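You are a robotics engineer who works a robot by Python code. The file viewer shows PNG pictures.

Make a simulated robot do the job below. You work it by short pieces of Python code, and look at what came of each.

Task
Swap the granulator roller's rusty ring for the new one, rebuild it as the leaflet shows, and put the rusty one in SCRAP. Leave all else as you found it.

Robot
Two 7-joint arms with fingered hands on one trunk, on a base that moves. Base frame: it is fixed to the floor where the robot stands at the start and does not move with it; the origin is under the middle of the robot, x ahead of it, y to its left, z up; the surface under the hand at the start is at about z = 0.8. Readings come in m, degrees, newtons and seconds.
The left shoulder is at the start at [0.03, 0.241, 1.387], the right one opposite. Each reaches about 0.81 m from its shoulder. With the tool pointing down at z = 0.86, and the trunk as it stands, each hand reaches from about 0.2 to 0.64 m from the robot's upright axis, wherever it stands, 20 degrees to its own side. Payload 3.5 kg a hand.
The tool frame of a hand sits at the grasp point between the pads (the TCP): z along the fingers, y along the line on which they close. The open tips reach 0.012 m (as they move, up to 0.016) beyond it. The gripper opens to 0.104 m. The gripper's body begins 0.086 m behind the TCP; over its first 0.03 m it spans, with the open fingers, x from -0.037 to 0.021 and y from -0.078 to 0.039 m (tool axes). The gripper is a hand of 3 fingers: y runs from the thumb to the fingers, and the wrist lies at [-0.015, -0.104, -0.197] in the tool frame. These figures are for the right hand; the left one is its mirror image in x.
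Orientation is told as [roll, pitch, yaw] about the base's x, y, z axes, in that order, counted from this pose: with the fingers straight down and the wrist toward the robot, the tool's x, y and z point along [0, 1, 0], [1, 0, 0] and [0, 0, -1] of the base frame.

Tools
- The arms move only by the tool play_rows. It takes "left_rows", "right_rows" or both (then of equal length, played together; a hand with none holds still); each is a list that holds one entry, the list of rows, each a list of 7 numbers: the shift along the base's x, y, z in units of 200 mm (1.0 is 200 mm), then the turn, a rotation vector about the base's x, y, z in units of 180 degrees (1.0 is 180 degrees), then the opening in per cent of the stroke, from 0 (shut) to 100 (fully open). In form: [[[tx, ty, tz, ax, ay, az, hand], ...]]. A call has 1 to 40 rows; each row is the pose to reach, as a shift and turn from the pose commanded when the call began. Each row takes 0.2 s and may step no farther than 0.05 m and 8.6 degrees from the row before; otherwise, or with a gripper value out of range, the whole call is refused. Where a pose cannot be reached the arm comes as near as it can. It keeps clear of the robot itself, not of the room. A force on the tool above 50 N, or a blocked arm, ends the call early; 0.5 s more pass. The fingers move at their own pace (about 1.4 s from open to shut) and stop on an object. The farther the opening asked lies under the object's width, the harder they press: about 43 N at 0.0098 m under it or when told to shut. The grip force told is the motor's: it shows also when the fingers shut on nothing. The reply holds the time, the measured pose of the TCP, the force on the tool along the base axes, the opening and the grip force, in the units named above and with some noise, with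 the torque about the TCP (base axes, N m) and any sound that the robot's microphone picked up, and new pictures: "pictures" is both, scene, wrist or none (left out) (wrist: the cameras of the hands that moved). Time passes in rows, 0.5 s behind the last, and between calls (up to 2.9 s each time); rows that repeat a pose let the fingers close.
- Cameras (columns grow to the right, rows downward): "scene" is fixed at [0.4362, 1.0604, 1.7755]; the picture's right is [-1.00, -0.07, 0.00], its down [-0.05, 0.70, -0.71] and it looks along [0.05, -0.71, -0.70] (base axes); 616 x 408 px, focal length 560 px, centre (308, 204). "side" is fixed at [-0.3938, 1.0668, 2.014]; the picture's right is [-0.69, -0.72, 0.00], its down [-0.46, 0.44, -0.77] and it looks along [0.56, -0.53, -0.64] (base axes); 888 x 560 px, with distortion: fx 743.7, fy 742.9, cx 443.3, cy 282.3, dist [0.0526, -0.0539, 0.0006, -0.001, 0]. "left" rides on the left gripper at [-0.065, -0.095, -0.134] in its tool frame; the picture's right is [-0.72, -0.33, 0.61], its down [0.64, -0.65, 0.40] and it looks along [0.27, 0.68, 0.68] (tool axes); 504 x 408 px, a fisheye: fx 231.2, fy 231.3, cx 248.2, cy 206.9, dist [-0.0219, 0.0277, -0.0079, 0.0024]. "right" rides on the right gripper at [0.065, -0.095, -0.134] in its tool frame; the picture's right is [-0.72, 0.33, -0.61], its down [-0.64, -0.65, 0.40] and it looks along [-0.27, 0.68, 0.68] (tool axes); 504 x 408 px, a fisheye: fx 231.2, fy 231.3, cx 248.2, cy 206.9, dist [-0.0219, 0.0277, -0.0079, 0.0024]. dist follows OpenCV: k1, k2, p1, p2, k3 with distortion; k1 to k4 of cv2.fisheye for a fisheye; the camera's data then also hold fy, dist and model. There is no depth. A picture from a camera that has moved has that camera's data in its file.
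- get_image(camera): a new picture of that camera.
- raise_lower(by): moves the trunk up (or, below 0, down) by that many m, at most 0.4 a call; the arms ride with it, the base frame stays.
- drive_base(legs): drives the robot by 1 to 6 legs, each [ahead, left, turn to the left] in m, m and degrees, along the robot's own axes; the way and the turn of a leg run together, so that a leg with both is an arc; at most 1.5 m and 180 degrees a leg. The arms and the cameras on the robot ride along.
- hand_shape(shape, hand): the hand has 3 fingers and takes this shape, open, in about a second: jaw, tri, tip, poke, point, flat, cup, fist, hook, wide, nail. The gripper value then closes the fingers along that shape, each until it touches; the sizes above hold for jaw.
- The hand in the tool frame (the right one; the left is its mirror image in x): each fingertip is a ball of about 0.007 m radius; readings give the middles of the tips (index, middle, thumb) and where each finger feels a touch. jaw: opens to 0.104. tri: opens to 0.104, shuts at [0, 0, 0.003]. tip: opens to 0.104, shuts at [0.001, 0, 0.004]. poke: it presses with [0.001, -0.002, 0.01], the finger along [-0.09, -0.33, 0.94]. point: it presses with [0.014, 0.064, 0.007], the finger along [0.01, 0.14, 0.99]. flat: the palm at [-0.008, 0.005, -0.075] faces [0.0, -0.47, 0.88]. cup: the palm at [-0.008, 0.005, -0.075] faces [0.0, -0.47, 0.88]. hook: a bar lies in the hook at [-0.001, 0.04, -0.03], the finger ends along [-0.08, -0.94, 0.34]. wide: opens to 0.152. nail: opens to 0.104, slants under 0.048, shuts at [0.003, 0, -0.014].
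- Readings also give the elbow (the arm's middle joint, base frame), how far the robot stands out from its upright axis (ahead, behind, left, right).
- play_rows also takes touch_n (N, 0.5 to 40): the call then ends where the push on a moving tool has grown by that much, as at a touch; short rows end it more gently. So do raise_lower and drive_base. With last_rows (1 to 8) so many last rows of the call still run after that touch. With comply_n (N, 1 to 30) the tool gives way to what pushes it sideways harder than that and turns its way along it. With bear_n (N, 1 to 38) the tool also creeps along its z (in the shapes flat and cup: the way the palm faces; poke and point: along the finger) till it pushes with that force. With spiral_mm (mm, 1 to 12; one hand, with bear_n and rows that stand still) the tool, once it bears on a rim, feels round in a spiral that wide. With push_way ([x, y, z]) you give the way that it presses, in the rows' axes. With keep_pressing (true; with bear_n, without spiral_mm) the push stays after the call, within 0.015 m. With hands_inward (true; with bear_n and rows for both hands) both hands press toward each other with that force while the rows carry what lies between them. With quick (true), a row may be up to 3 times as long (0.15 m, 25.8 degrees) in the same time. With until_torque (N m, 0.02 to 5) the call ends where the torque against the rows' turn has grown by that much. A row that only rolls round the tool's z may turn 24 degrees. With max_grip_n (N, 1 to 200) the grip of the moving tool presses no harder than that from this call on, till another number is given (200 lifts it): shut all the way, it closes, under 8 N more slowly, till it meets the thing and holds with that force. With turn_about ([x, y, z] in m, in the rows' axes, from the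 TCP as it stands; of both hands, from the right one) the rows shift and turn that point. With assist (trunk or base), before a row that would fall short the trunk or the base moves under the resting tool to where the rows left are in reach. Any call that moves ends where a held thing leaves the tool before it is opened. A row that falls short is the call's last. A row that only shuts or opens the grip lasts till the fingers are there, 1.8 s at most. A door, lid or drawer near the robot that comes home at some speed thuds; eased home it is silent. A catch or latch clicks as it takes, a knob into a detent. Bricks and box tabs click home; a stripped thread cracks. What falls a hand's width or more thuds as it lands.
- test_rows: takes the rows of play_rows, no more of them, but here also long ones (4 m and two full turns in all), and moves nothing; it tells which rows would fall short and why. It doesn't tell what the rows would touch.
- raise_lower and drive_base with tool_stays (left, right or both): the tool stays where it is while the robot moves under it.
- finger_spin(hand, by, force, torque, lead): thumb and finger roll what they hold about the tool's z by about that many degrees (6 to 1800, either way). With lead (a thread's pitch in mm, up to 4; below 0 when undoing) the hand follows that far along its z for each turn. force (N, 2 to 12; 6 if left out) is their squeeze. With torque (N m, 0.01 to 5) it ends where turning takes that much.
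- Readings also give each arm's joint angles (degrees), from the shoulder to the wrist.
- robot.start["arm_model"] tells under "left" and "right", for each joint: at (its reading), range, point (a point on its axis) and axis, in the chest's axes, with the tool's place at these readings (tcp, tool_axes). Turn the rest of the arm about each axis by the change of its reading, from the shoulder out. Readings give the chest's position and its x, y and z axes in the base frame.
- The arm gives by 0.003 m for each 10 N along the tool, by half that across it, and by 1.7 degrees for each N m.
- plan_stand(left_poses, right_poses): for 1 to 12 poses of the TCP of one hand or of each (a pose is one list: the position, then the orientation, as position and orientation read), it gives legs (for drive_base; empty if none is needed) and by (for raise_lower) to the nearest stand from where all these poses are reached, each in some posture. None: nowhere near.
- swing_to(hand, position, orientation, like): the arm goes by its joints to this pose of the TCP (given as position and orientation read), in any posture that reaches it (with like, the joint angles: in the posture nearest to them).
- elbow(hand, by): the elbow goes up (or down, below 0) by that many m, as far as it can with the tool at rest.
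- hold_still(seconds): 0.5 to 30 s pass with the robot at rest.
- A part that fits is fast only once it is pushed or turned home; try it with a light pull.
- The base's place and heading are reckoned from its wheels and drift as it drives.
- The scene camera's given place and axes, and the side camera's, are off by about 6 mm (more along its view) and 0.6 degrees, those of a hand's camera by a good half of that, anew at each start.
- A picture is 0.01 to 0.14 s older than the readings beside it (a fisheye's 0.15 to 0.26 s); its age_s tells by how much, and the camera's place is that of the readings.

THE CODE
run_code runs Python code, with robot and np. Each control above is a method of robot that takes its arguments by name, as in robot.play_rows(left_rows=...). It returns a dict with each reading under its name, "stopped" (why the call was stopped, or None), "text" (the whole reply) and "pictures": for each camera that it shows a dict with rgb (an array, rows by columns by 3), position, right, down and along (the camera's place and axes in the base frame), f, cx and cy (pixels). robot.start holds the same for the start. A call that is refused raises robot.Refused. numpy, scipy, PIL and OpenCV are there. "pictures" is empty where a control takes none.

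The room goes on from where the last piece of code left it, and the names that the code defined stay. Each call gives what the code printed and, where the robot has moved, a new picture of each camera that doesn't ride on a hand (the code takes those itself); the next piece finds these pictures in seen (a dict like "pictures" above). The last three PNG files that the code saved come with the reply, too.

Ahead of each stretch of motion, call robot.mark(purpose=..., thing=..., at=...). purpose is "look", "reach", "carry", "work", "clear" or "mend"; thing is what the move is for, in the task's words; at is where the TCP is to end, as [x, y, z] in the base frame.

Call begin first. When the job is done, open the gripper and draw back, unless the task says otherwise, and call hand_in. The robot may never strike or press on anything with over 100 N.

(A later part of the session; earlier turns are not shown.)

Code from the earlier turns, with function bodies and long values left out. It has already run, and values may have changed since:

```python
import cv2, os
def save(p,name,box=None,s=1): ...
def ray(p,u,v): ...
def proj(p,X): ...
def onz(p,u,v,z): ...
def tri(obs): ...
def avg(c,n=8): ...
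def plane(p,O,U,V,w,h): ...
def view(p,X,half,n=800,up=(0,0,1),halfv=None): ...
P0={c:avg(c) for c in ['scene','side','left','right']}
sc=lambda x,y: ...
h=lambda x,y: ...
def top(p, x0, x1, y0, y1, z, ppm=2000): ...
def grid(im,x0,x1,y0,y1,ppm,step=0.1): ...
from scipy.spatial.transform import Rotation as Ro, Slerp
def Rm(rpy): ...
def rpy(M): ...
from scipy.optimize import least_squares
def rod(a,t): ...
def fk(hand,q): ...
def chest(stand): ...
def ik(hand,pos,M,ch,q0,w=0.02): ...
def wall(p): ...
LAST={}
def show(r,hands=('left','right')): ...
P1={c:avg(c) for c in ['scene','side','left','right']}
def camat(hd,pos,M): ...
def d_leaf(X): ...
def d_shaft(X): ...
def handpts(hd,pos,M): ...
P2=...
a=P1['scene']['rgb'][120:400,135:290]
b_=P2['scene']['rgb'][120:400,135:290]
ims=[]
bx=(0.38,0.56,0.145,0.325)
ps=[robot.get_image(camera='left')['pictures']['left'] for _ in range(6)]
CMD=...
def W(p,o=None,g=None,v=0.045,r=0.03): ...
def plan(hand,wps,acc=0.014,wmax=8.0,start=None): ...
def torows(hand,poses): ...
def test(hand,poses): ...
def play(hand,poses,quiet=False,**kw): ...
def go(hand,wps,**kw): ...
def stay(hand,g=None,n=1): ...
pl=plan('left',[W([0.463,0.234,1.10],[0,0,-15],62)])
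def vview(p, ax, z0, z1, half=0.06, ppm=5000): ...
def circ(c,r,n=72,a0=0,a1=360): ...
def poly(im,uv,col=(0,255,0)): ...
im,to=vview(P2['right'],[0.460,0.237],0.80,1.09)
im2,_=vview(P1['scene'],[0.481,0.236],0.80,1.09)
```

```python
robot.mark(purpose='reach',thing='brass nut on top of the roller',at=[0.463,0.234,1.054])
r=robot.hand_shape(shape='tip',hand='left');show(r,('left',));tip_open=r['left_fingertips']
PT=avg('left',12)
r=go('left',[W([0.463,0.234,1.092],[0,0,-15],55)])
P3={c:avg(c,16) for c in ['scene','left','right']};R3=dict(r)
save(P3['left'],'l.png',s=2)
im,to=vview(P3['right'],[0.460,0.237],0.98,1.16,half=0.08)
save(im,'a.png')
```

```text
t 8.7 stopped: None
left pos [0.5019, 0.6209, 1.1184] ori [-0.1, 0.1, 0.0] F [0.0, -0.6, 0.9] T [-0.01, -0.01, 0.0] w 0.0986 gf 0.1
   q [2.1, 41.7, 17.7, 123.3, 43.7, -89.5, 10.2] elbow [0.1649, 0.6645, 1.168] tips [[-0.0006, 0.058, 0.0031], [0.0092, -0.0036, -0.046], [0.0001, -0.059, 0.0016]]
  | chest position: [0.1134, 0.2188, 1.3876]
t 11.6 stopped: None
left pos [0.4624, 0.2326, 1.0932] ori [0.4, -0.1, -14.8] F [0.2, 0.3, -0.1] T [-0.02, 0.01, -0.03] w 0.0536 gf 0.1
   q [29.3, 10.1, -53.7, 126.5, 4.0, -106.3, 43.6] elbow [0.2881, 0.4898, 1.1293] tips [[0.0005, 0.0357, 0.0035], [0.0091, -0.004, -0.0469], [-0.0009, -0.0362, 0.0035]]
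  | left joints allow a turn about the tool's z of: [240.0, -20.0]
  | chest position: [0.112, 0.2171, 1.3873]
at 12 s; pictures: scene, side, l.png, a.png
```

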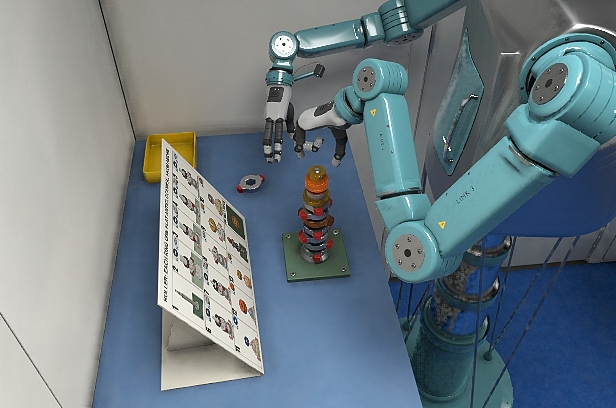

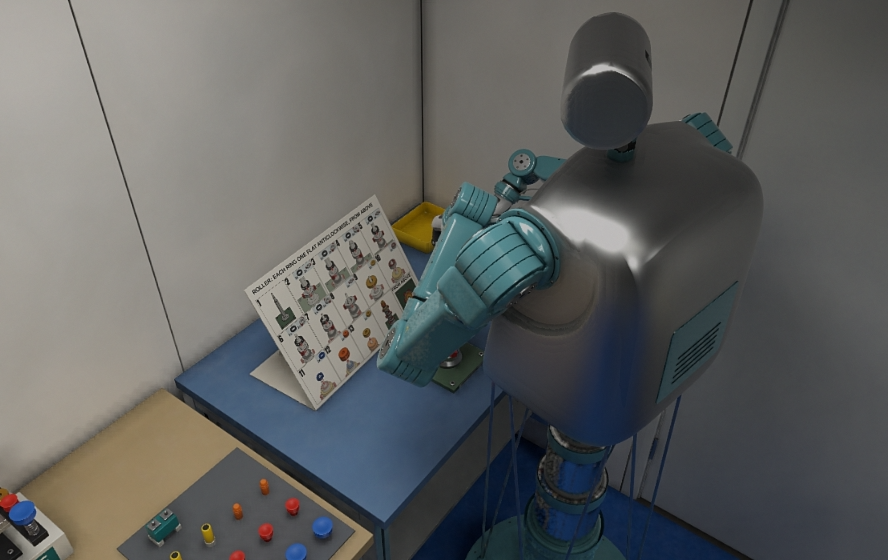

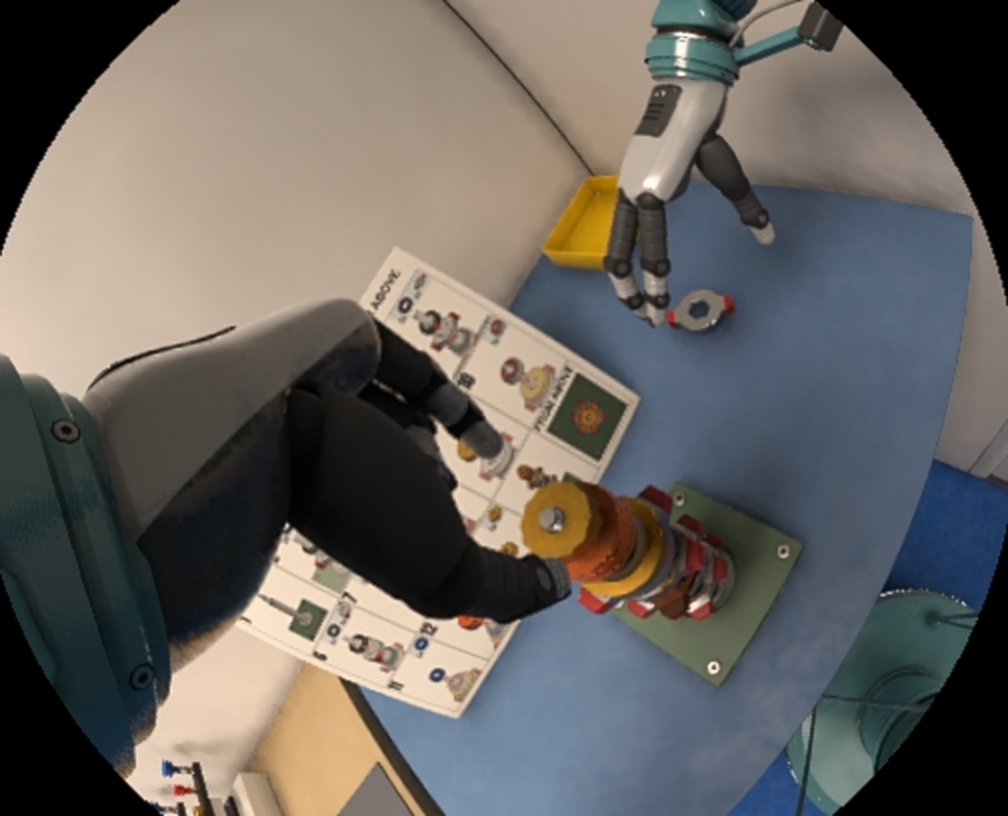

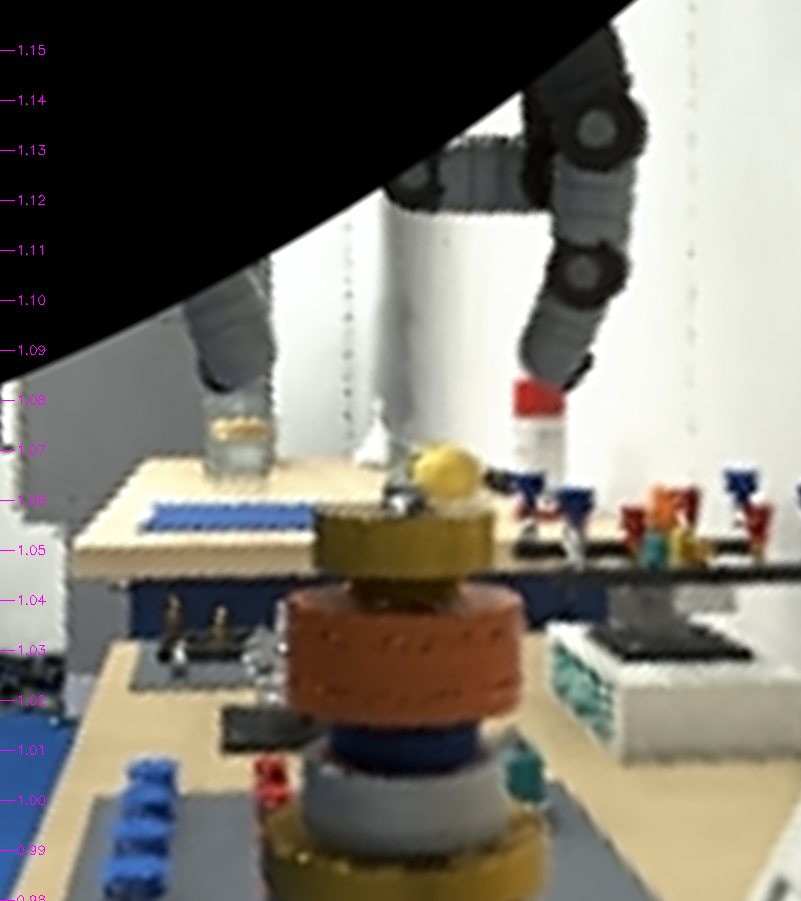

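```python
def shift(a,b):
    g=lambda x:cv2.cvtColor(x.astype(np.float32),cv2.COLOR_RGB2GRAY)
    return cv2.phaseCorrelate(g(a),g(b),cv2.createHanningWindow(a.shape[1::-1],cv2.CV_32F))
print(shift(P2['right']['rgb'][30:230,100:240],P3['right']['rgb'][30:230,100:240]),P2['right']['position'],P3['right']['position'],P2['right']['along'],P3['right']['along'])
# zoomed top views round the features for picking
BO={'A':(0.508,0.300),'B':(0.529,0.188),'C':(0.417,0.168),'D':(0.396,0.280)}
views={'S0':P0['scene'],'L0':P0['left'],'R0':P0['right'],'R1':P1['right'],'R2':P2['right'],'L2':P2['left'],'L3':P3['left']}
rows_=[]
for k,p in views.items():
    row=[]
    for n,(x,y) in BO.items():
        dx=0.018 if k=='S0' else 0
        im=top(p,x+dx-0.015,x+dx+0.015,y-0.015,y+0.015,0.813,6000)[:179,:179]
        row.append(im)
    dx=0.018 if k=='S0' else 0
    row.append(cv2.resize(top(p,0.645+dx-0.045,0.645+dx+0.045,0.007-0.045,0.007+0.045,0.814,2000),(179,179)))
    rows_.append(np.vstack(row))
save(np.hstack(rows_),'a.png',s=1.3)
bx=(0.43,0.49,0.205,0.265)
save(np.hstack([grid(top(P3['left'],*bx,1.058,10000),*bx,10000,0.01),grid(top(P0['left'],*bx,1.058,10000),*bx,10000,0.01)]),'b.png')
```

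```text
((-0.5078030921149548, 0.8938195253314944), 0.9506323617034488) [ 0.4804 -0.0631  1.0854] [ 0.4804 -0.063   1.0852] [ 0.3507  0.7311 -0.5853] [ 0.351   0.7305 -0.5858]
at 12 s; pictures: a.png, b.png
```

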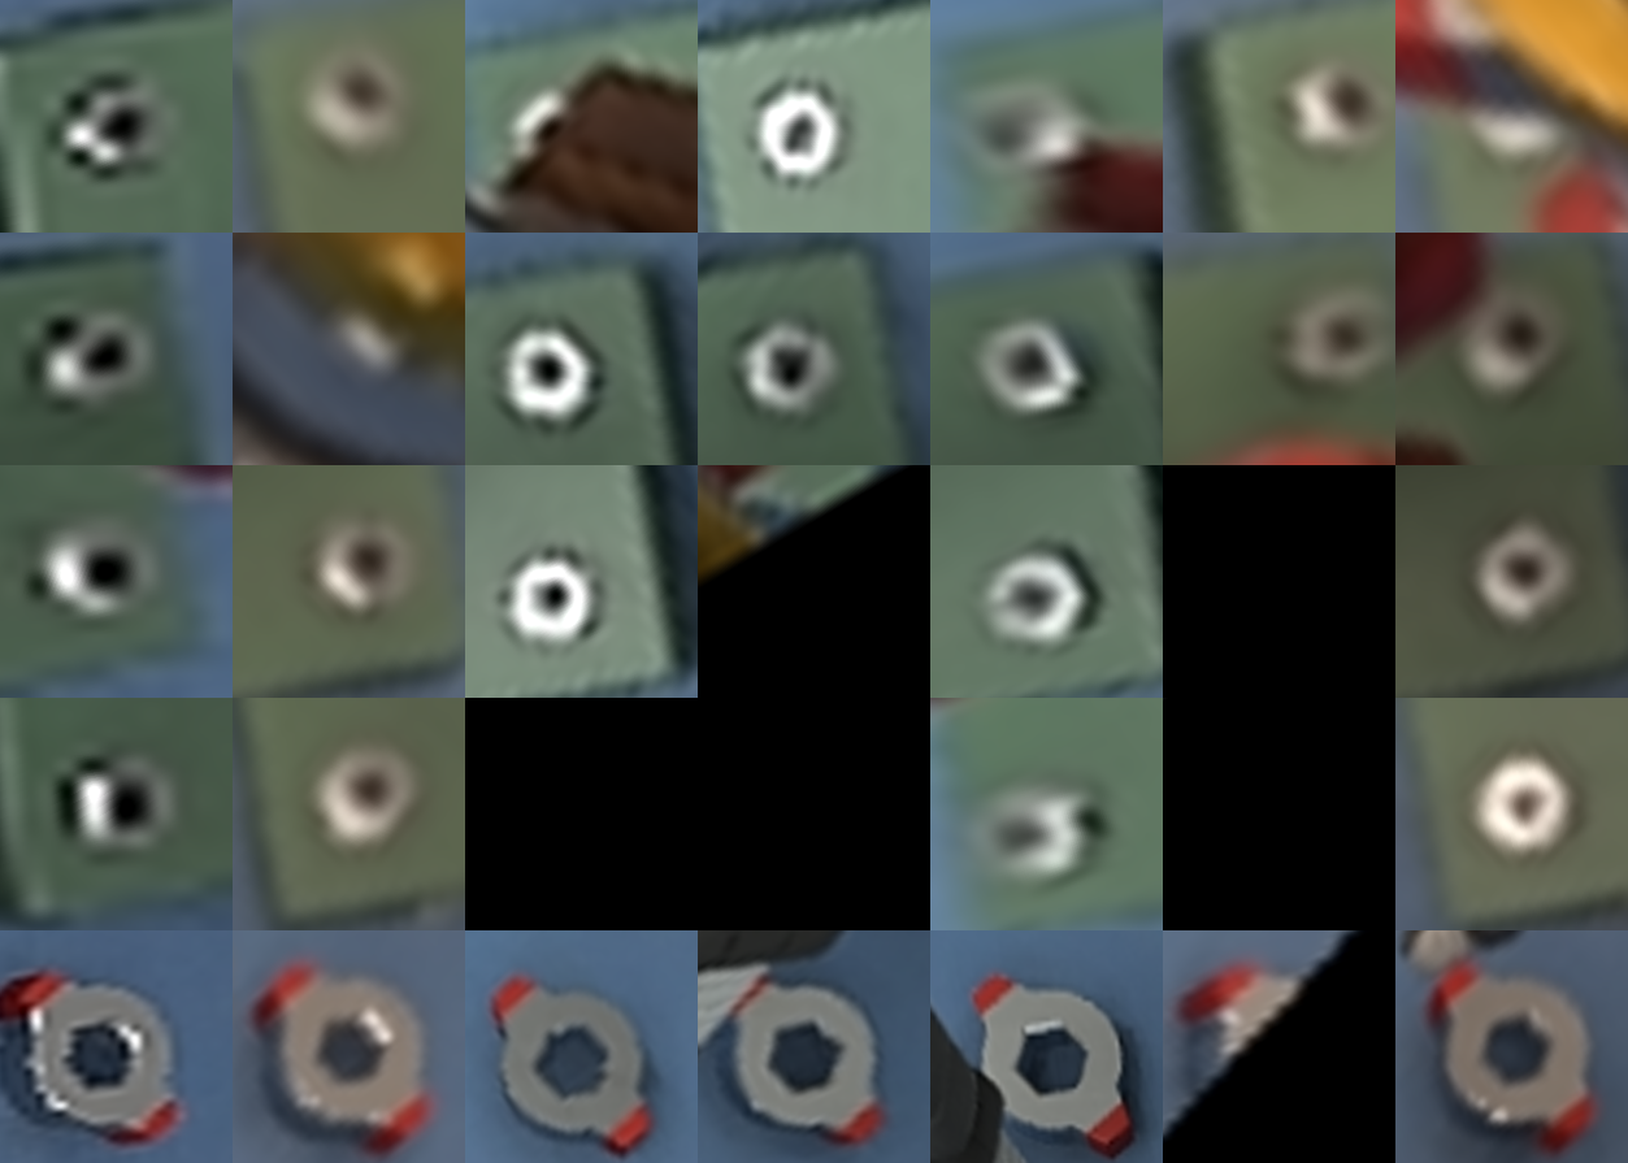

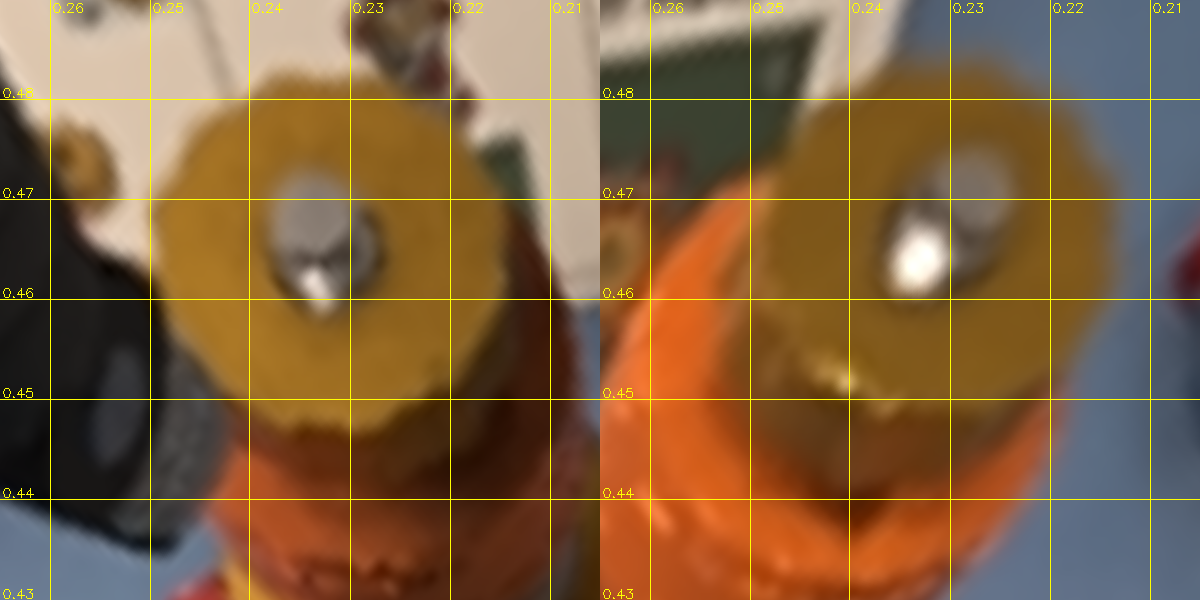

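```python
def tipsw(r,hd): return np.array(r[hd+'_position'])+np.array(r[hd+'_fingertips'])@Rm(r[hd+'_orientation']).T
def cview(p,X,half,n,overlay=()):
    X=np.array(X,float);d=X-p['position'];d/=np.linalg.norm(d)
    r=np.cross(d,[0,0,1.]);r/=np.linalg.norm(r);dn=np.cross(d,r)
    O=X-half*r-half*dn;im=np.ascontiguousarray(plane(p,O,2*half*r,2*half*dn,n,n).astype(np.uint8));s=(n-1)/(2*half)
    def to(Y):
        Y=np.atleast_2d(Y);Dd=Y-p['position'];t=((O-p['position'])@d)/(Dd@d);Z=p['position']+Dd*t[:,None]
        return np.stack([(Z-O)@r*s,(Z-O)@dn*s],1)
    back=lambda u,v:O+u/s*r+v/s*dn
    return im,to,back
tl=tipsw(R3,'left');tr=tipsw(R3,'right')
T=[];BK=[]
for p,X in [(P3['left'],tl[0]),(P3['left'],tl[2]),(P3['right'],tl[0]),(P3['right'],tl[2]),(P3['right'],tr[0]),(P3['right'],tr[2]),(P3['left'],tr[0]),(P3['left'],tr[2])]:
    im,to,bk=cview(p,X,0.02,401);im=(255*(im/255.)**0.6).astype(np.uint8);cv2.circle(im,(200,200),70,(0,255,0),1);T.append(im);BK.append(bk)
save(np.vstack([np.hstack(T[:4]),np.hstack(T[4:])]),'a.png')
```

```text
at 12 s; pictures: a.png
```

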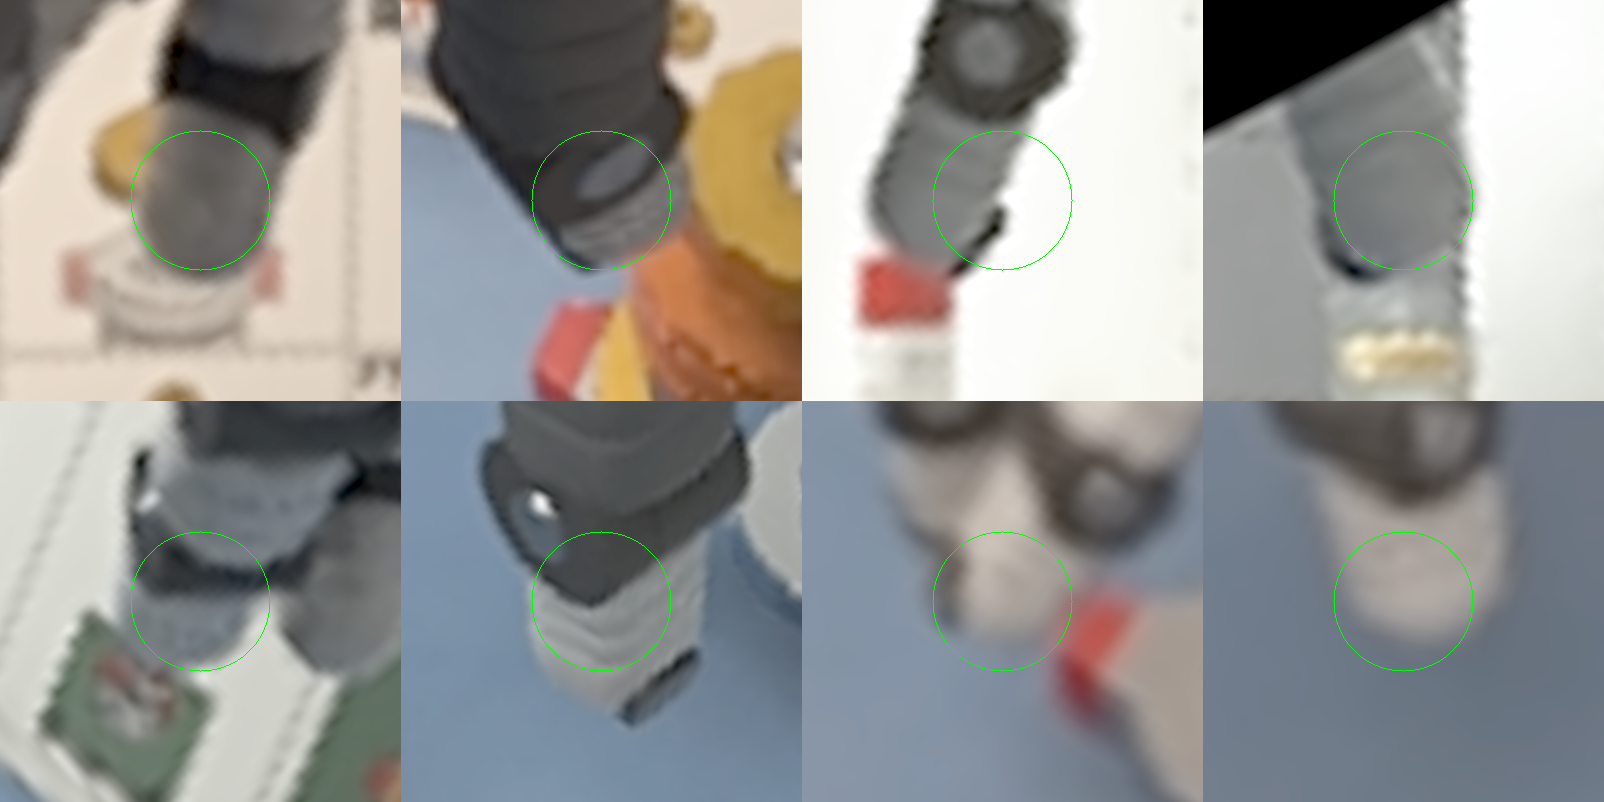

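```python
VW={'S0':('scene',P0['scene'],0),'L0':('left',P0['left'],1),'R0':('right',P0['right'],1),'R1':('right',P1['right'],0),'R2':('right',P2['right'],0),'L2':('left',P2['left'],0),'L3':('left',P3['left'],0),'R3':('right',P3['right'],0)}
OBS=[] # view, point, uv, sigma
cols=list(views.keys());ts=179*1.3
def addtile(k,n,u,v,sig=0.3):
    ci=cols.index(k);ri='ABCDN'.index(n);dx=0.018 if k=='S0' else 0
    a=(u-ci*ts)/1.3;b=(v-ri*ts)/1.3
    if n=='N': X=[0.645+dx+0.045-b*0.09/179,0.007+0.045-a*0.09/179,0.814]
    else: X=[BO[n][0]+dx+0.015-b/6000,BO[n][1]+0.015-a/6000,0.813]
    OBS.append((k,n,proj(views[k],X),sig))
for n,d in {'A':dict(S0=(120,124),L0=(362,91),R1=(800,131),R2=(1015,130),L2=(1350,102)),'B':dict(S0=(103,356),R0=(548,369),R1=(790,368),R2=(1028,364),L2=(1345,336),L3=(1520,335)),
 'C':dict(S0=(105,570),L0=(368,560),R0=(554,596),R2=(1031,597),L3=(1524,569)),'D':dict(S0=(127,804),L0=(368,789),R2=(1019,835),L3=(1526,804)),
 'N':dict(S0=(103,1054),L0=(353,1047),R0=(572,1062),R1=(804,1055),R2=(1052,1059),L3=(1517,1048))}.items():
    for k,(u,v) in d.items(): addtile(k,n,u,v,0.5 if n=='N' else 0.3)
OBS.append(('L3','nut',proj(P3['left'],[0.4649,0.2319,1.058]),0.4))
OBS.append(('L0','nut',proj(P0['left'],[0.4667,0.2312,1.058]),0.5))
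OBS.append(('R3','nut',proj(P3['right'],[0.4609,0.237,1.0575]),0.5))
OBS.append(('R2','nut',proj(P2['right'],[0.4609,0.237,1.0585]),0.5))
OBS.append(('S0','nut',proj(P1['scene'],[0.4786,0.236,1.0555]),0.7))
FIX=[] # view, known world point, uv, sigma
for i,(k,X,uv,sg) in enumerate([('L3',tl[0],(204,208),1.5),('L3',tl[2],(215,195),2.5),('R3',tl[0],(133,205),3),('R3',tl[2],(195,205),2),('R3',tr[0],(188,198),2),('R3',tr[2],(200,235),4),('L3',tr[0],(205,175),1.5),('L3',tr[2],(212,175),1.5)]):
    FIX.append((k,X,proj(VW[k][1],BK[i](*uv)),sg))
def adj(p,m,e=None):
    # m: mount error in camera axes (3 shift, 3 turn); e: error of the whole pose in base axes
    Rc=np.array([p['right'],p['down'],p['along']]).T;q=dict(p)
    pos=p['position']+Rc@m[:3];Rc=Rc@Ro.from_rotvec(m[3:]).as_matrix()
    if e is not None: pos=pos+e[:3];Rc=Ro.from_rotvec(e[3:]).as_matrix()@Rc
    q['position']=pos;q['right'],q['down'],q['along']=Rc.T;return q
def BA():
    vk=list(VW);cn=['left','right','scene']
    def unpack(x):
        m={c:x[6*i:6*i+6] for i,c in enumerate(cn)};dr=x[18:21];g=x[21:30];e={k:x[30+6*i:36+6*i] for i,k in enumerate(vk)}
        return m,dr,g,e
    def pts(g):
        cx,cy,a,s,zb,zn,nx,ny,nz=g;o={}
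        for n,t in zip('ABCD',[45,-45,-135,135]): o[n]=np.array([cx+s*np.cos(a+np.radians(t)),cy+s*np.sin(a+np.radians(t)),zb])
        o['nut']=np.array([cx,cy,zn]);o['N']=np.array([nx,ny,nz]);return o
    def res(x,pr=False):
        m,dr,g,e=unpack(x);o=pts(g);cams={}
        for k,(c,p,pre) in VW.items():
            ee=e[k].copy()
            if pre: ee[:2]+=dr[:2]+dr[2]*np.array([-p['position'][1],p['position'][0]]);ee[5]+=dr[2]
            cams[k]=adj(p,m[c],ee)
        out=[]
        for k,n,uv,sg in OBS:
            d=proj(cams[k],o[n])-uv;out+=list(d/sg)
            if pr: print(k,n,d.round(1),end=';')
        for k,X,uv,sg in FIX:
            d=proj(cams[k],X)-uv;out+=list(d/sg)
            if pr: print(k,'tip',d.round(1),end=';')
        for c in cn:
            s=0.006 if c=='scene' else 0.0025;a=np.radians(0.6 if c=='scene' else 0.3)
            out+=list(m[c][:3]/s)+list(m[c][3:]/a)
        out+=list(dr/[0.003,0.003,0.003])
        for k in vk: out+=list(e[k][:3]/0.0005)+list(e[k][3:]/np.radians(0.08))
        return np.array(out)
    x0=np.zeros(30+6*len(vk));x0[21:30]=[0.462,0.234,0.18,0.08,0.813,1.058,0.645,0.007,0.814]
    s=least_squares(res,x0,x_scale=0.001);res(s.x,True);m,dr,g,e=unpack(s.x)
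    sd=np.sqrt(np.diag(np.linalg.inv(s.jac.T@s.jac)))
    print('\ncost',s.cost,'\n',{c:(m[c][:3].round(4),np.degrees(m[c][3:]).round(2)) for c in cn},'\ndrift',dr,'\ng',g,np.degrees(g[2]),'\nsd',sd[21:30])
    return m,g
ME,G=BA()
```

```text
S0 A [-0.1 -0.1];L0 A [ 0. -0.];R1 A [-0.  0.];R2 A [-0.1  0.2];L2 A [-0.2  0.2];S0 B [-0.  -0.1];R0 B [-0.1 -0.1];R1 B [0.3 0. ];R2 B [-0.  -0.2];L2 B [-0. -0.];L3 B [0.  0.1];S0 C [ 0.1 -0.1];L0 C [-0.  -0.2];R0 C [-0.1 -0.1];R2 C [-0.1 -0.1];L3 C [ 0.2 -0.2];S0 D [0.1 0.2];L0 D [ 0.1 -0.1];R2 D [0.  0.3];L3 D [-0.1 -0.1];S0 N [-0.2  0.2];L0 N [-0.   0.1];R0 N [ 0.5 -0.1];R1 N [-0.1  0.3];R2 N [ 0.1 -0.2];L3 N [0.3 0. ];L3 nut [-0.2  0.2];L0 nut [0.3 0.3];R3 nut [ 0.1 -0.2];R2 nut [0.1 0.2];S0 nut [-0.  -0.1];L3 tip [-1.4 -1.7];L3 tip [0.3 1.2];R3 tip [3.3 1.9];R3 tip [-1.5 -1. ];R3 tip [-2.   1.7];R3 tip [ 0.3 -0.7];L3 tip [0.9 0.6];L3 tip [0.1 0.7];
cost 14.964815036294576 
 {'left': (array([0.0004, 0.0024, 0.0024]), array([ 0.19,  0.03, -0.01])), 'right': (array([ 0.0023, -0.0012,  0.0017]), array([-0.16,  0.1 , -0.11])), 'scene': (array([ 0.0033, -0.0012, -0.0041]), array([ 0.12,  0.6 , -0.08]))} 
drift [ 0.0006 -0.0015  0.0005] 
g [0.4638 0.2327 0.1828 0.0792 0.8178 1.0587 0.6431 0.0066 0.8151] 10.473153647510411 
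sd [0.0007 0.0007 0.0027 0.0002 0.0011 0.001  0.001  0.0009 0.0017]
at 12 s; pictures: none, as the robot has not moved
```

```python
AX=np.array([0.4638,0.2327])
def cam(c,n=12):
    p=avg(c,n);return adj(p,ME[c]) if c in ME else p
def sync(hd):
    CMD[hd]=[np.array(LAST[hd+'_position']),Rm(LAST[hd+'_orientation']),CMD[hd][2]]
def grip(poses,g,n=1): return poses+[(poses[-1][0],poses[-1][1],g)]*n
sync('left')
robot.mark(purpose='reach',thing='brass nut on top of the roller',at=[*AX,1.057])
pl=grip(plan('left',[W([*AX,1.057],[0,0,-15],55,v=0.015)]),15,3)
r=play('left',pl,max_grip_n=15)
def looks(z0,z1,Xl=None,half=0.06,lh=0.06,hand='left'):
    global PL,PR
    PL=cam('left');PR=cam('right')
    o=PR if hand=='left' else PL;own=PL if hand=='left' else PR
    im,to=vview(o,AX,z0,z1,half=half,ppm=int(800/(z1-z0)))
    X=np.array(LAST[hand+'_position']) if Xl is None else Xl
    im2,_,_=cview(own,X,lh,im.shape[0]);im2=(255*(im2/255.)**0.75).astype(np.uint8)
    save(np.hstack([im,im2]),'a.png')
looks(0.99,1.11)
```

```text
t 14.5 stopped: None
left pos [0.4646, 0.2337, 1.0561] ori [-0.1, 0.1, -15.6] F [1.9, 1.0, -0.5] T [-0.03, -0.03, -0.04] w 0.0301 gf 14.8
   q [28.8, 14.8, -57.6, 123.4, 5.2, -98.3, 47.6] elbow [0.2834, 0.5126, 1.126] tips [[0.0002, 0.0223, 0.0039], [0.0079, -0.0027, -0.056], [-0.0003, -0.0222, 0.0034]]
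  | left_mean force: [1.17, 0.03, 0.06]
  | left_touch: [[0.0, 0.0176, 0.0034], -, [-0.0002, -0.0165, 0.0025]]
  | right_mean force: [-0.05, -0.08, -0.07]
  | left joints allow a turn about the tool's z of: [240.0, -30.0]
  | chest position: [0.1123, 0.217, 1.3869]
at 15 s; pictures: scene, side, a.png
```

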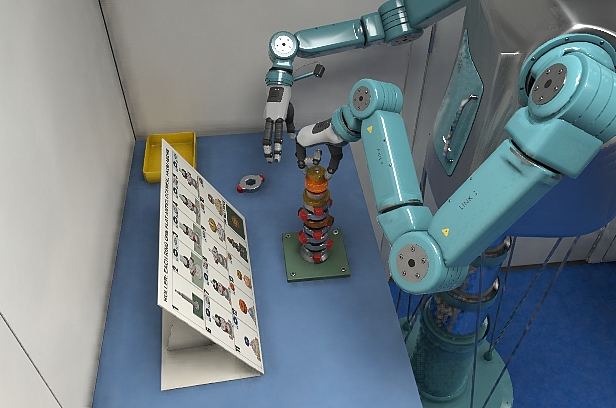

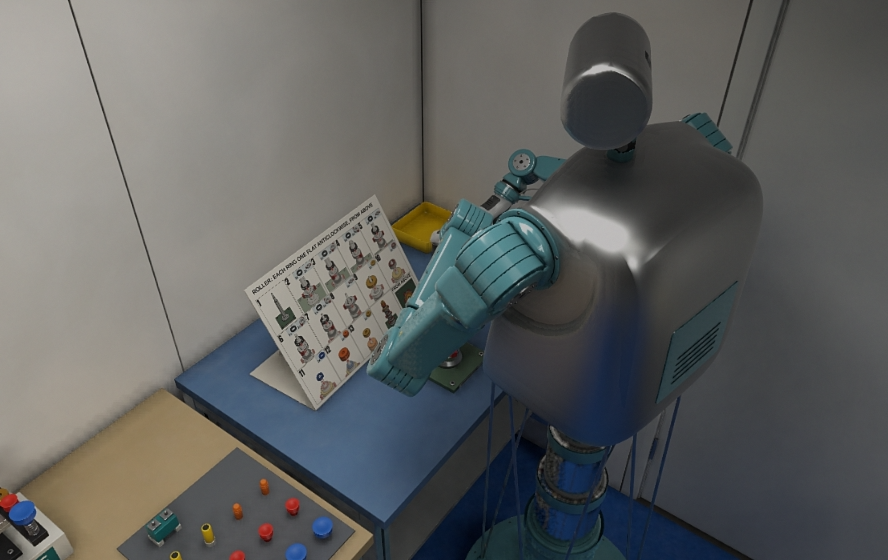

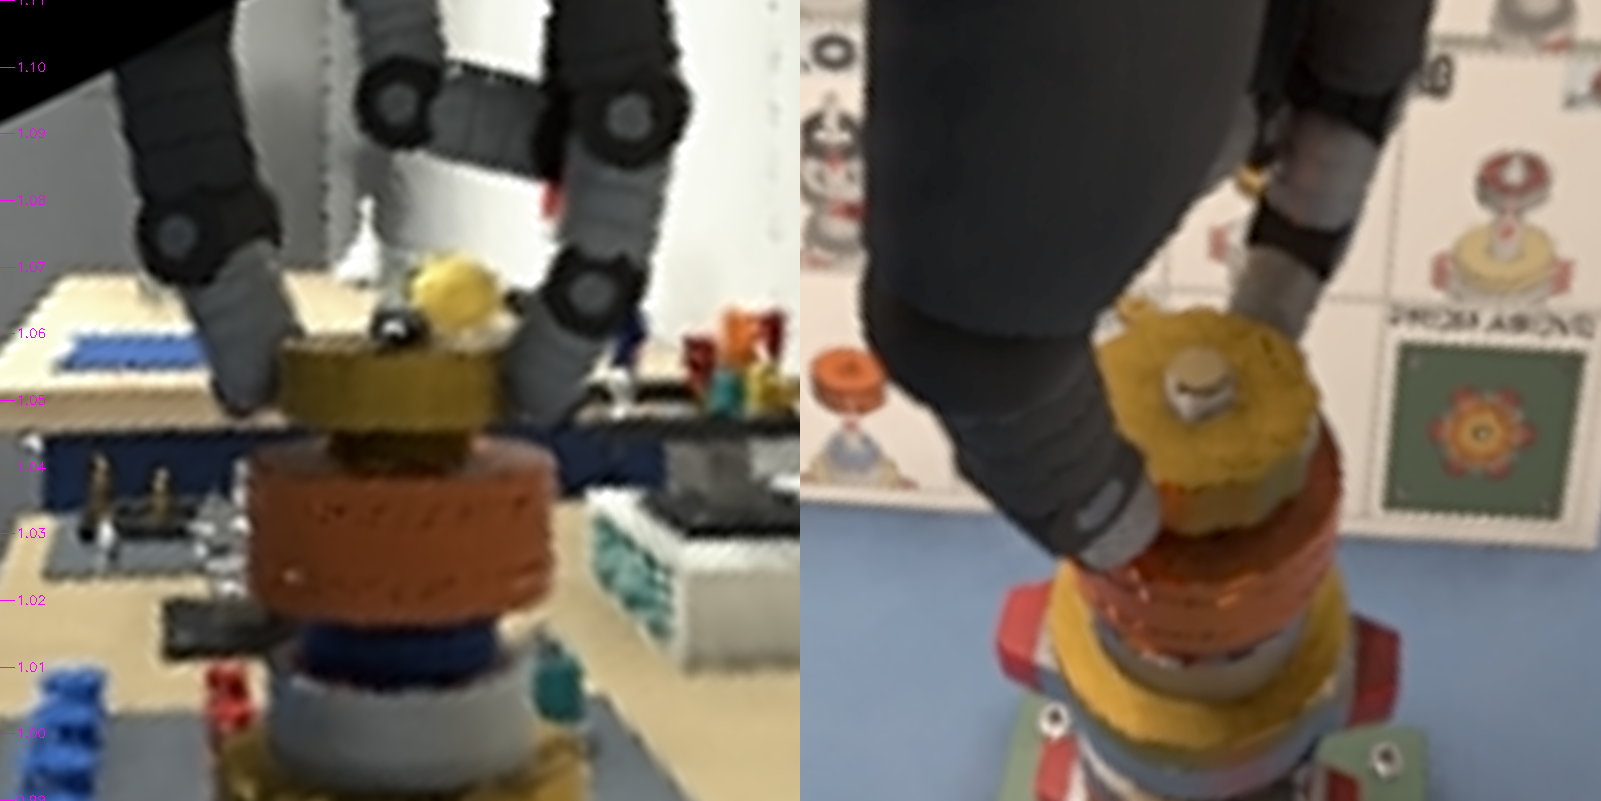

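```python
CMD['left']=[np.array([0.4644,0.2341,1.0558]),Rm([-0.4,0.1,-15.2]),15.]
robot.mark(purpose='work',thing='brass nut on top of the roller',at=[0.4644,0.2341,1.09])
r=go('left',[W([0.4644,0.2341,1.09],v=0.004)],touch_n=5)
looks(0.99,1.11)
```

```text
t 15.5 stopped: stopped in row 3 (left hand): the force on the tool changed by as much as was asked; the commanded pose now lies on the row's line, as far along as the tool got
left pos [0.4653, 0.2338, 1.0568] ori [-0.2, 0.0, -15.5] F [-0.5, 0.4, -0.3] T [-0.02, 0.0, -0.01] w 0.03 gf 15.2
   q [28.8, 14.7, -57.5, 123.5, 5.3, -98.4, 47.5] elbow [0.2834, 0.5126, 1.126] tips [[0.0002, 0.0223, 0.0039], [0.008, -0.0023, -0.0588], [-0.0003, -0.0222, 0.0034]]
  | left_touch: [[-0.0005, 0.0182, 0.0042], -, [0.0004, -0.0168, 0.0035]]
  | left joints allow a turn about the tool's z of: [240.0, -30.0]
  | chest position: [0.1124, 0.2169, 1.387]
  | stopped in row 3 (left hand): the force on the tool changed by as much as was asked; the commanded pose now lies on the row's line, as far along as the tool got
at 16 s; pictures: scene, side, a.png
```

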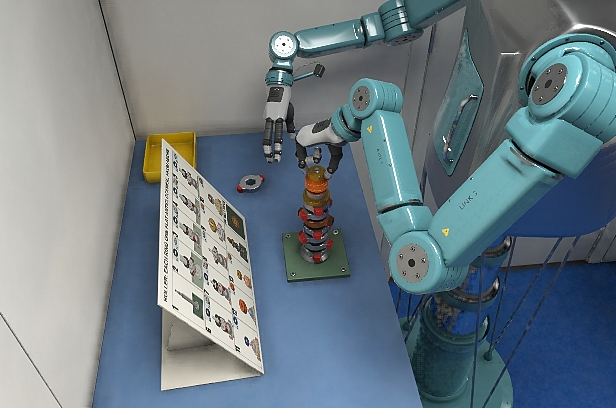

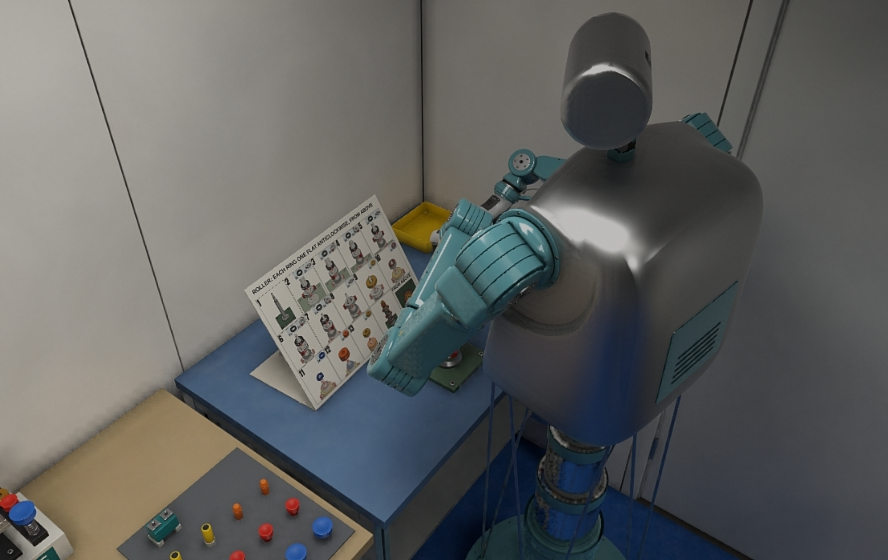

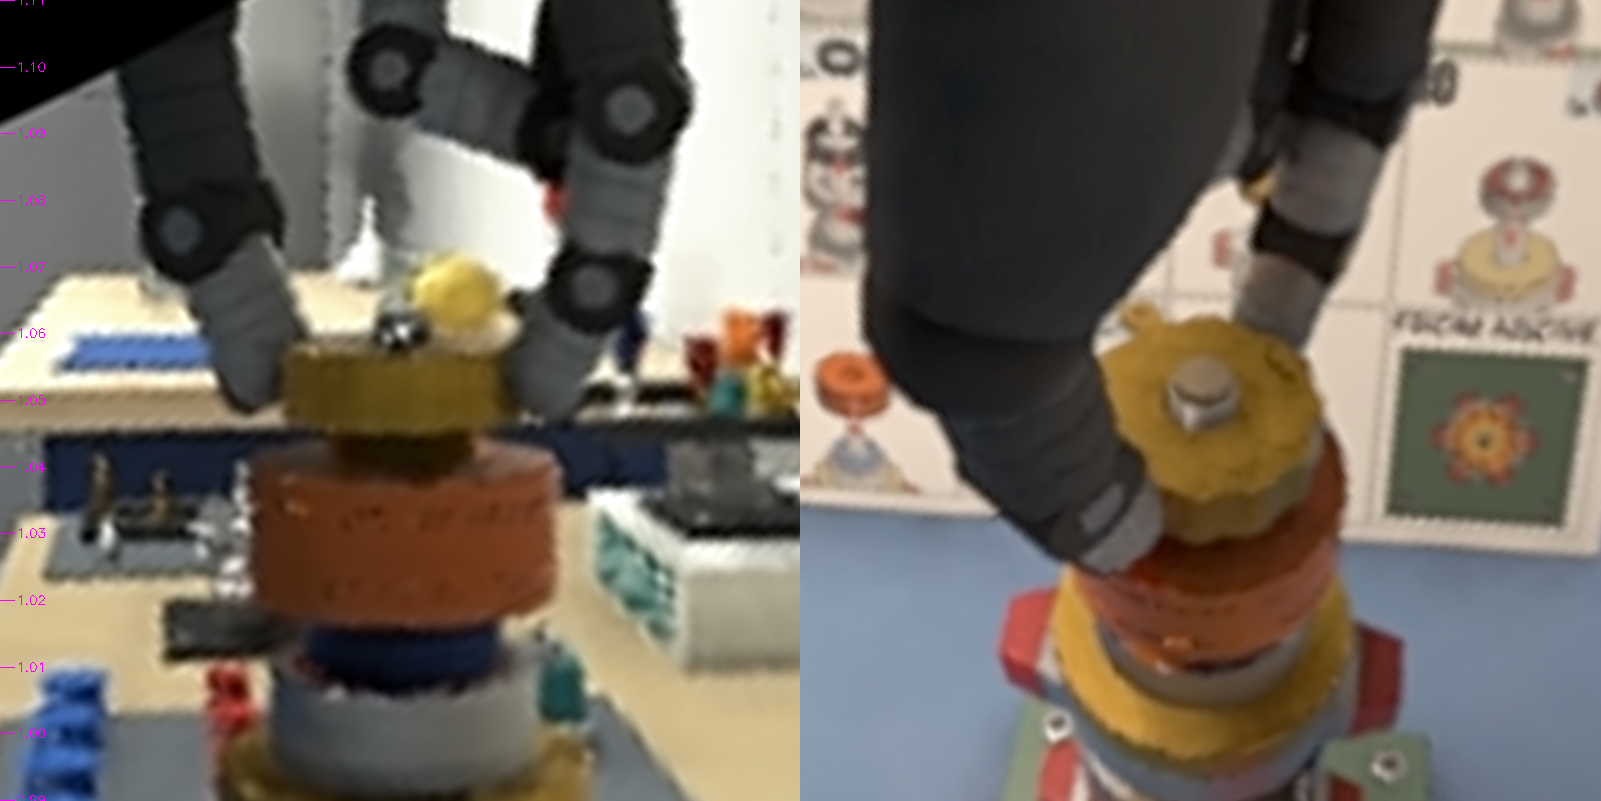

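```python
N0=(PL,PR)
robot.mark(purpose='work',thing='brass nut on top of the roller',at=[0.4648,0.2338,1.058])
r=robot.finger_spin(hand='left',by=-360,force=8,lead=-1.5);show(r,('left',))
looks(0.99,1.11)
bx=(AX[0]-0.025,AX[0]+0.025,AX[1]-0.025,AX[1]+0.025)
save(np.hstack([top(N0[0],*bx,1.0587,12000),top(PL,*bx,1.0587,12000)]),'b.png')
```

```text
t 48.1 stopped: None
left pos [0.465, 0.2341, 1.0589] ori [-0.2, 0.1, -15.1] F [-0.8, 0.1, -0.1] T [0.03, 0.03, -0.04] w 0.0407 gf 0.2
   q [27.8, 13.9, -56.2, 123.6, 4.6, -98.9, 46.3] elbow [0.2782, 0.5066, 1.1258] tips [[-0.0004, 0.0293, 0.0044], [0.0088, -0.0036, -0.0475], [0.0008, -0.0296, 0.0033]]
  | left_mean force: [0.36, 0.06, 0.41]
  | right_mean force: [0.16, -0.11, -0.09]
  | chest position: [0.1121, 0.217, 1.387]
  | fingers rolled: -360.0
  | strokes: 3
at 48 s; pictures: scene, side, a.png, b.png
```

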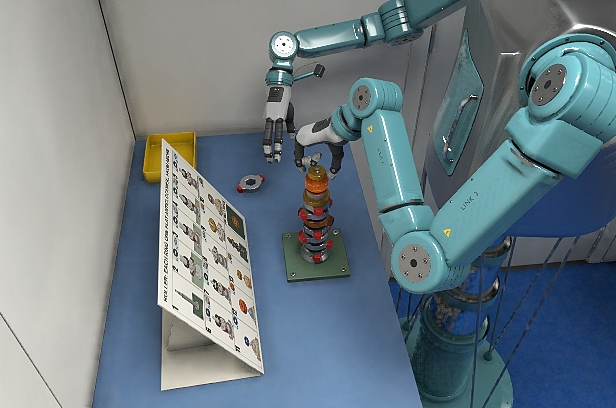

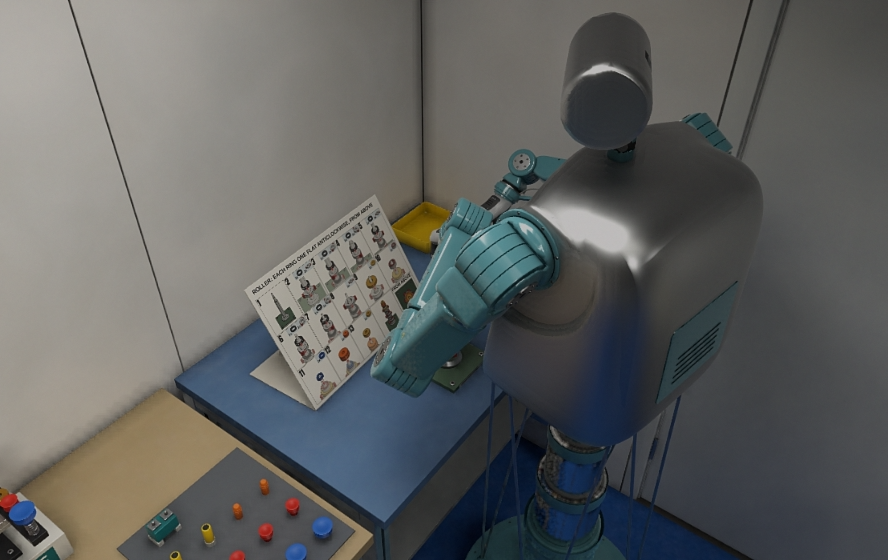

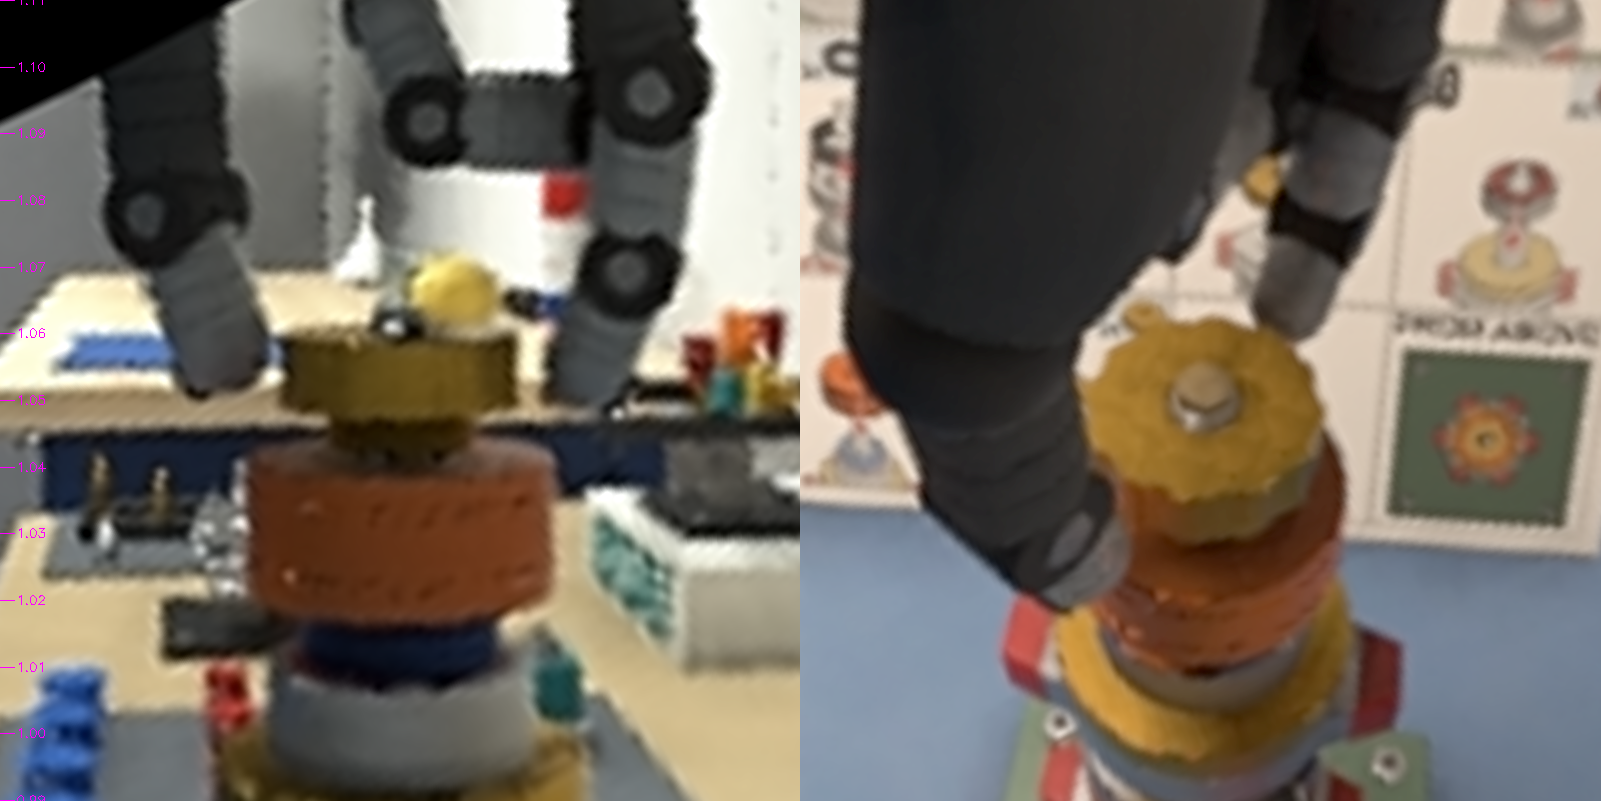

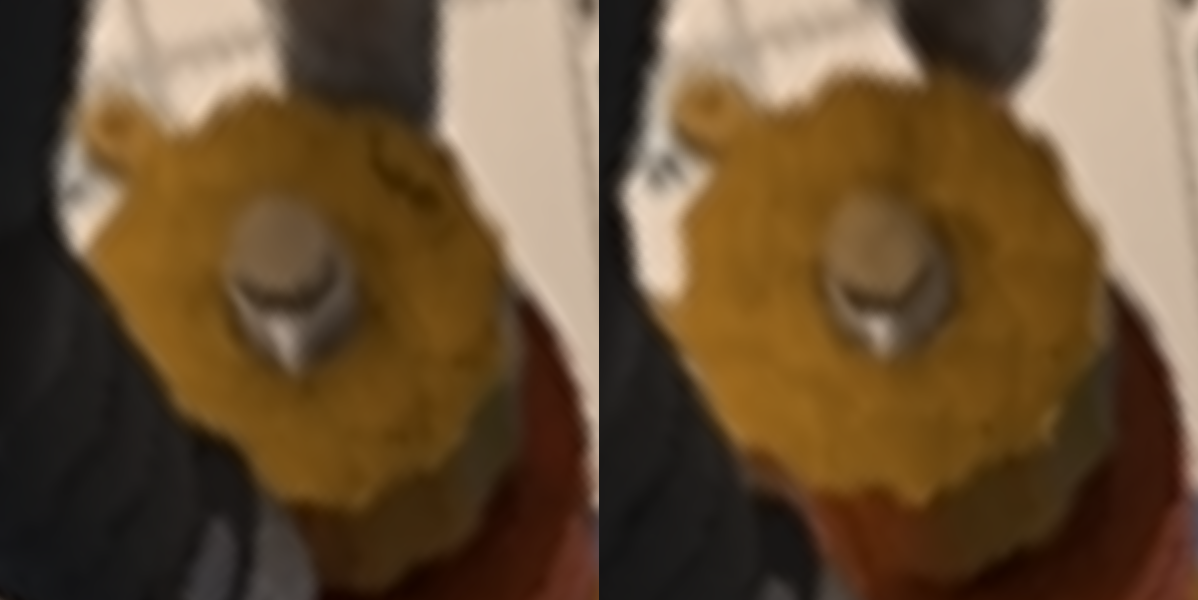

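```python
def prof(p,z0=1.0,z1=1.075):
    d=np.array([AX[0],AX[1],0])-p['position'];d[2]=0;d/=np.linalg.norm(d);rt=np.array([d[1],-d[0],0])
    out=[]
    for r_ in (0.0175,0.0235):
        O=np.array([AX[0],AX[1],z1])-0.004*rt-r_*d
        out.append(plane(p,O,0.008*rt,[0,0,z0-z1],17,int(round((z1-z0)*10000))+1).mean(1))
    return np.linspace(z1,z0,len(out[0])),out
import matplotlib
matplotlib.use('Agg')
import matplotlib.pyplot as plt
fig,a=plt.subplots(2,1,figsize=(12,8))
for p,ls in [(N0[1],'-'),(PR,'--')]:
    z,o=prof(p)
    for k in range(2):
        for ch,cn in enumerate('rgb'): a[k].plot(z,o[k][:,ch],cn+ls)
for k in range(2): a[k].grid();a[k].set_xticks(np.arange(1.0,1.075,0.005))
plt.savefig('a.png');plt.close()
```

```text
Traceback (most recent call last):
  File "code26", line 9, in <module>
    import matplotlib
ModuleNotFoundError: No module named 'matplotlib'
at 48 s; pictures: none, as the robot has not moved
```

```python
from scipy.signal import find_peaks
from scipy.ndimage import gaussian_filter1d
def edges(p,k=0):
    z,o=prof(p);g=np.linalg.norm(gaussian_filter1d(o[k],3,axis=0,order=1),axis=1)
    i,_=find_peaks(g,height=0.8,distance=12);return [(round(z[j],4),round(g[j],1)) for j in i]
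for p in [N0[1],PR]:
    print([(float(a),float(b)) for a,b in edges(p)])
```

```text
[(1.0734, 2.5999999046325684), (1.0715, 2.0), (1.0698, 2.5999999046325684), (1.0677, 1.399999976158142), (1.0646, 8.300000190734863), (1.0628, 3.200000047683716), (1.0611, 5.699999809265137), (1.0593, 2.9000000953674316), (1.0577, 1.2999999523162842), (1.0474, 5.800000190734863), (1.0404, 3.4000000953674316), (1.0371, 0.8999999761581421), (1.0357, 0.800000011920929), (1.022, 1.0), (1.0202, 5.699999809265137), (1.0181, 1.5), (1.013, 1.2000000476837158), (1.0105, 8.100000381469727), (1.0005, 1.399999976158142)]
[(1.0736, 2.5999999046325684), (1.071, 2.0), (1.0697, 1.899999976158142), (1.0677, 1.899999976158142), (1.0652, 9.899999618530273), (1.0633, 2.799999952316284), (1.0617, 5.5), (1.0601, 3.299999952316284), (1.0513, 0.8999999761581421), (1.0495, 5.699999809265137), (1.0413, 3.700000047683716), (1.0207, 5.5), (1.0186, 1.5), (1.0143, 0.800000011920929), (1.0111, 6.400000095367432), (1.0007, 1.7000000476837158)]
at 48 s; pictures: none, as the robot has not moved
```

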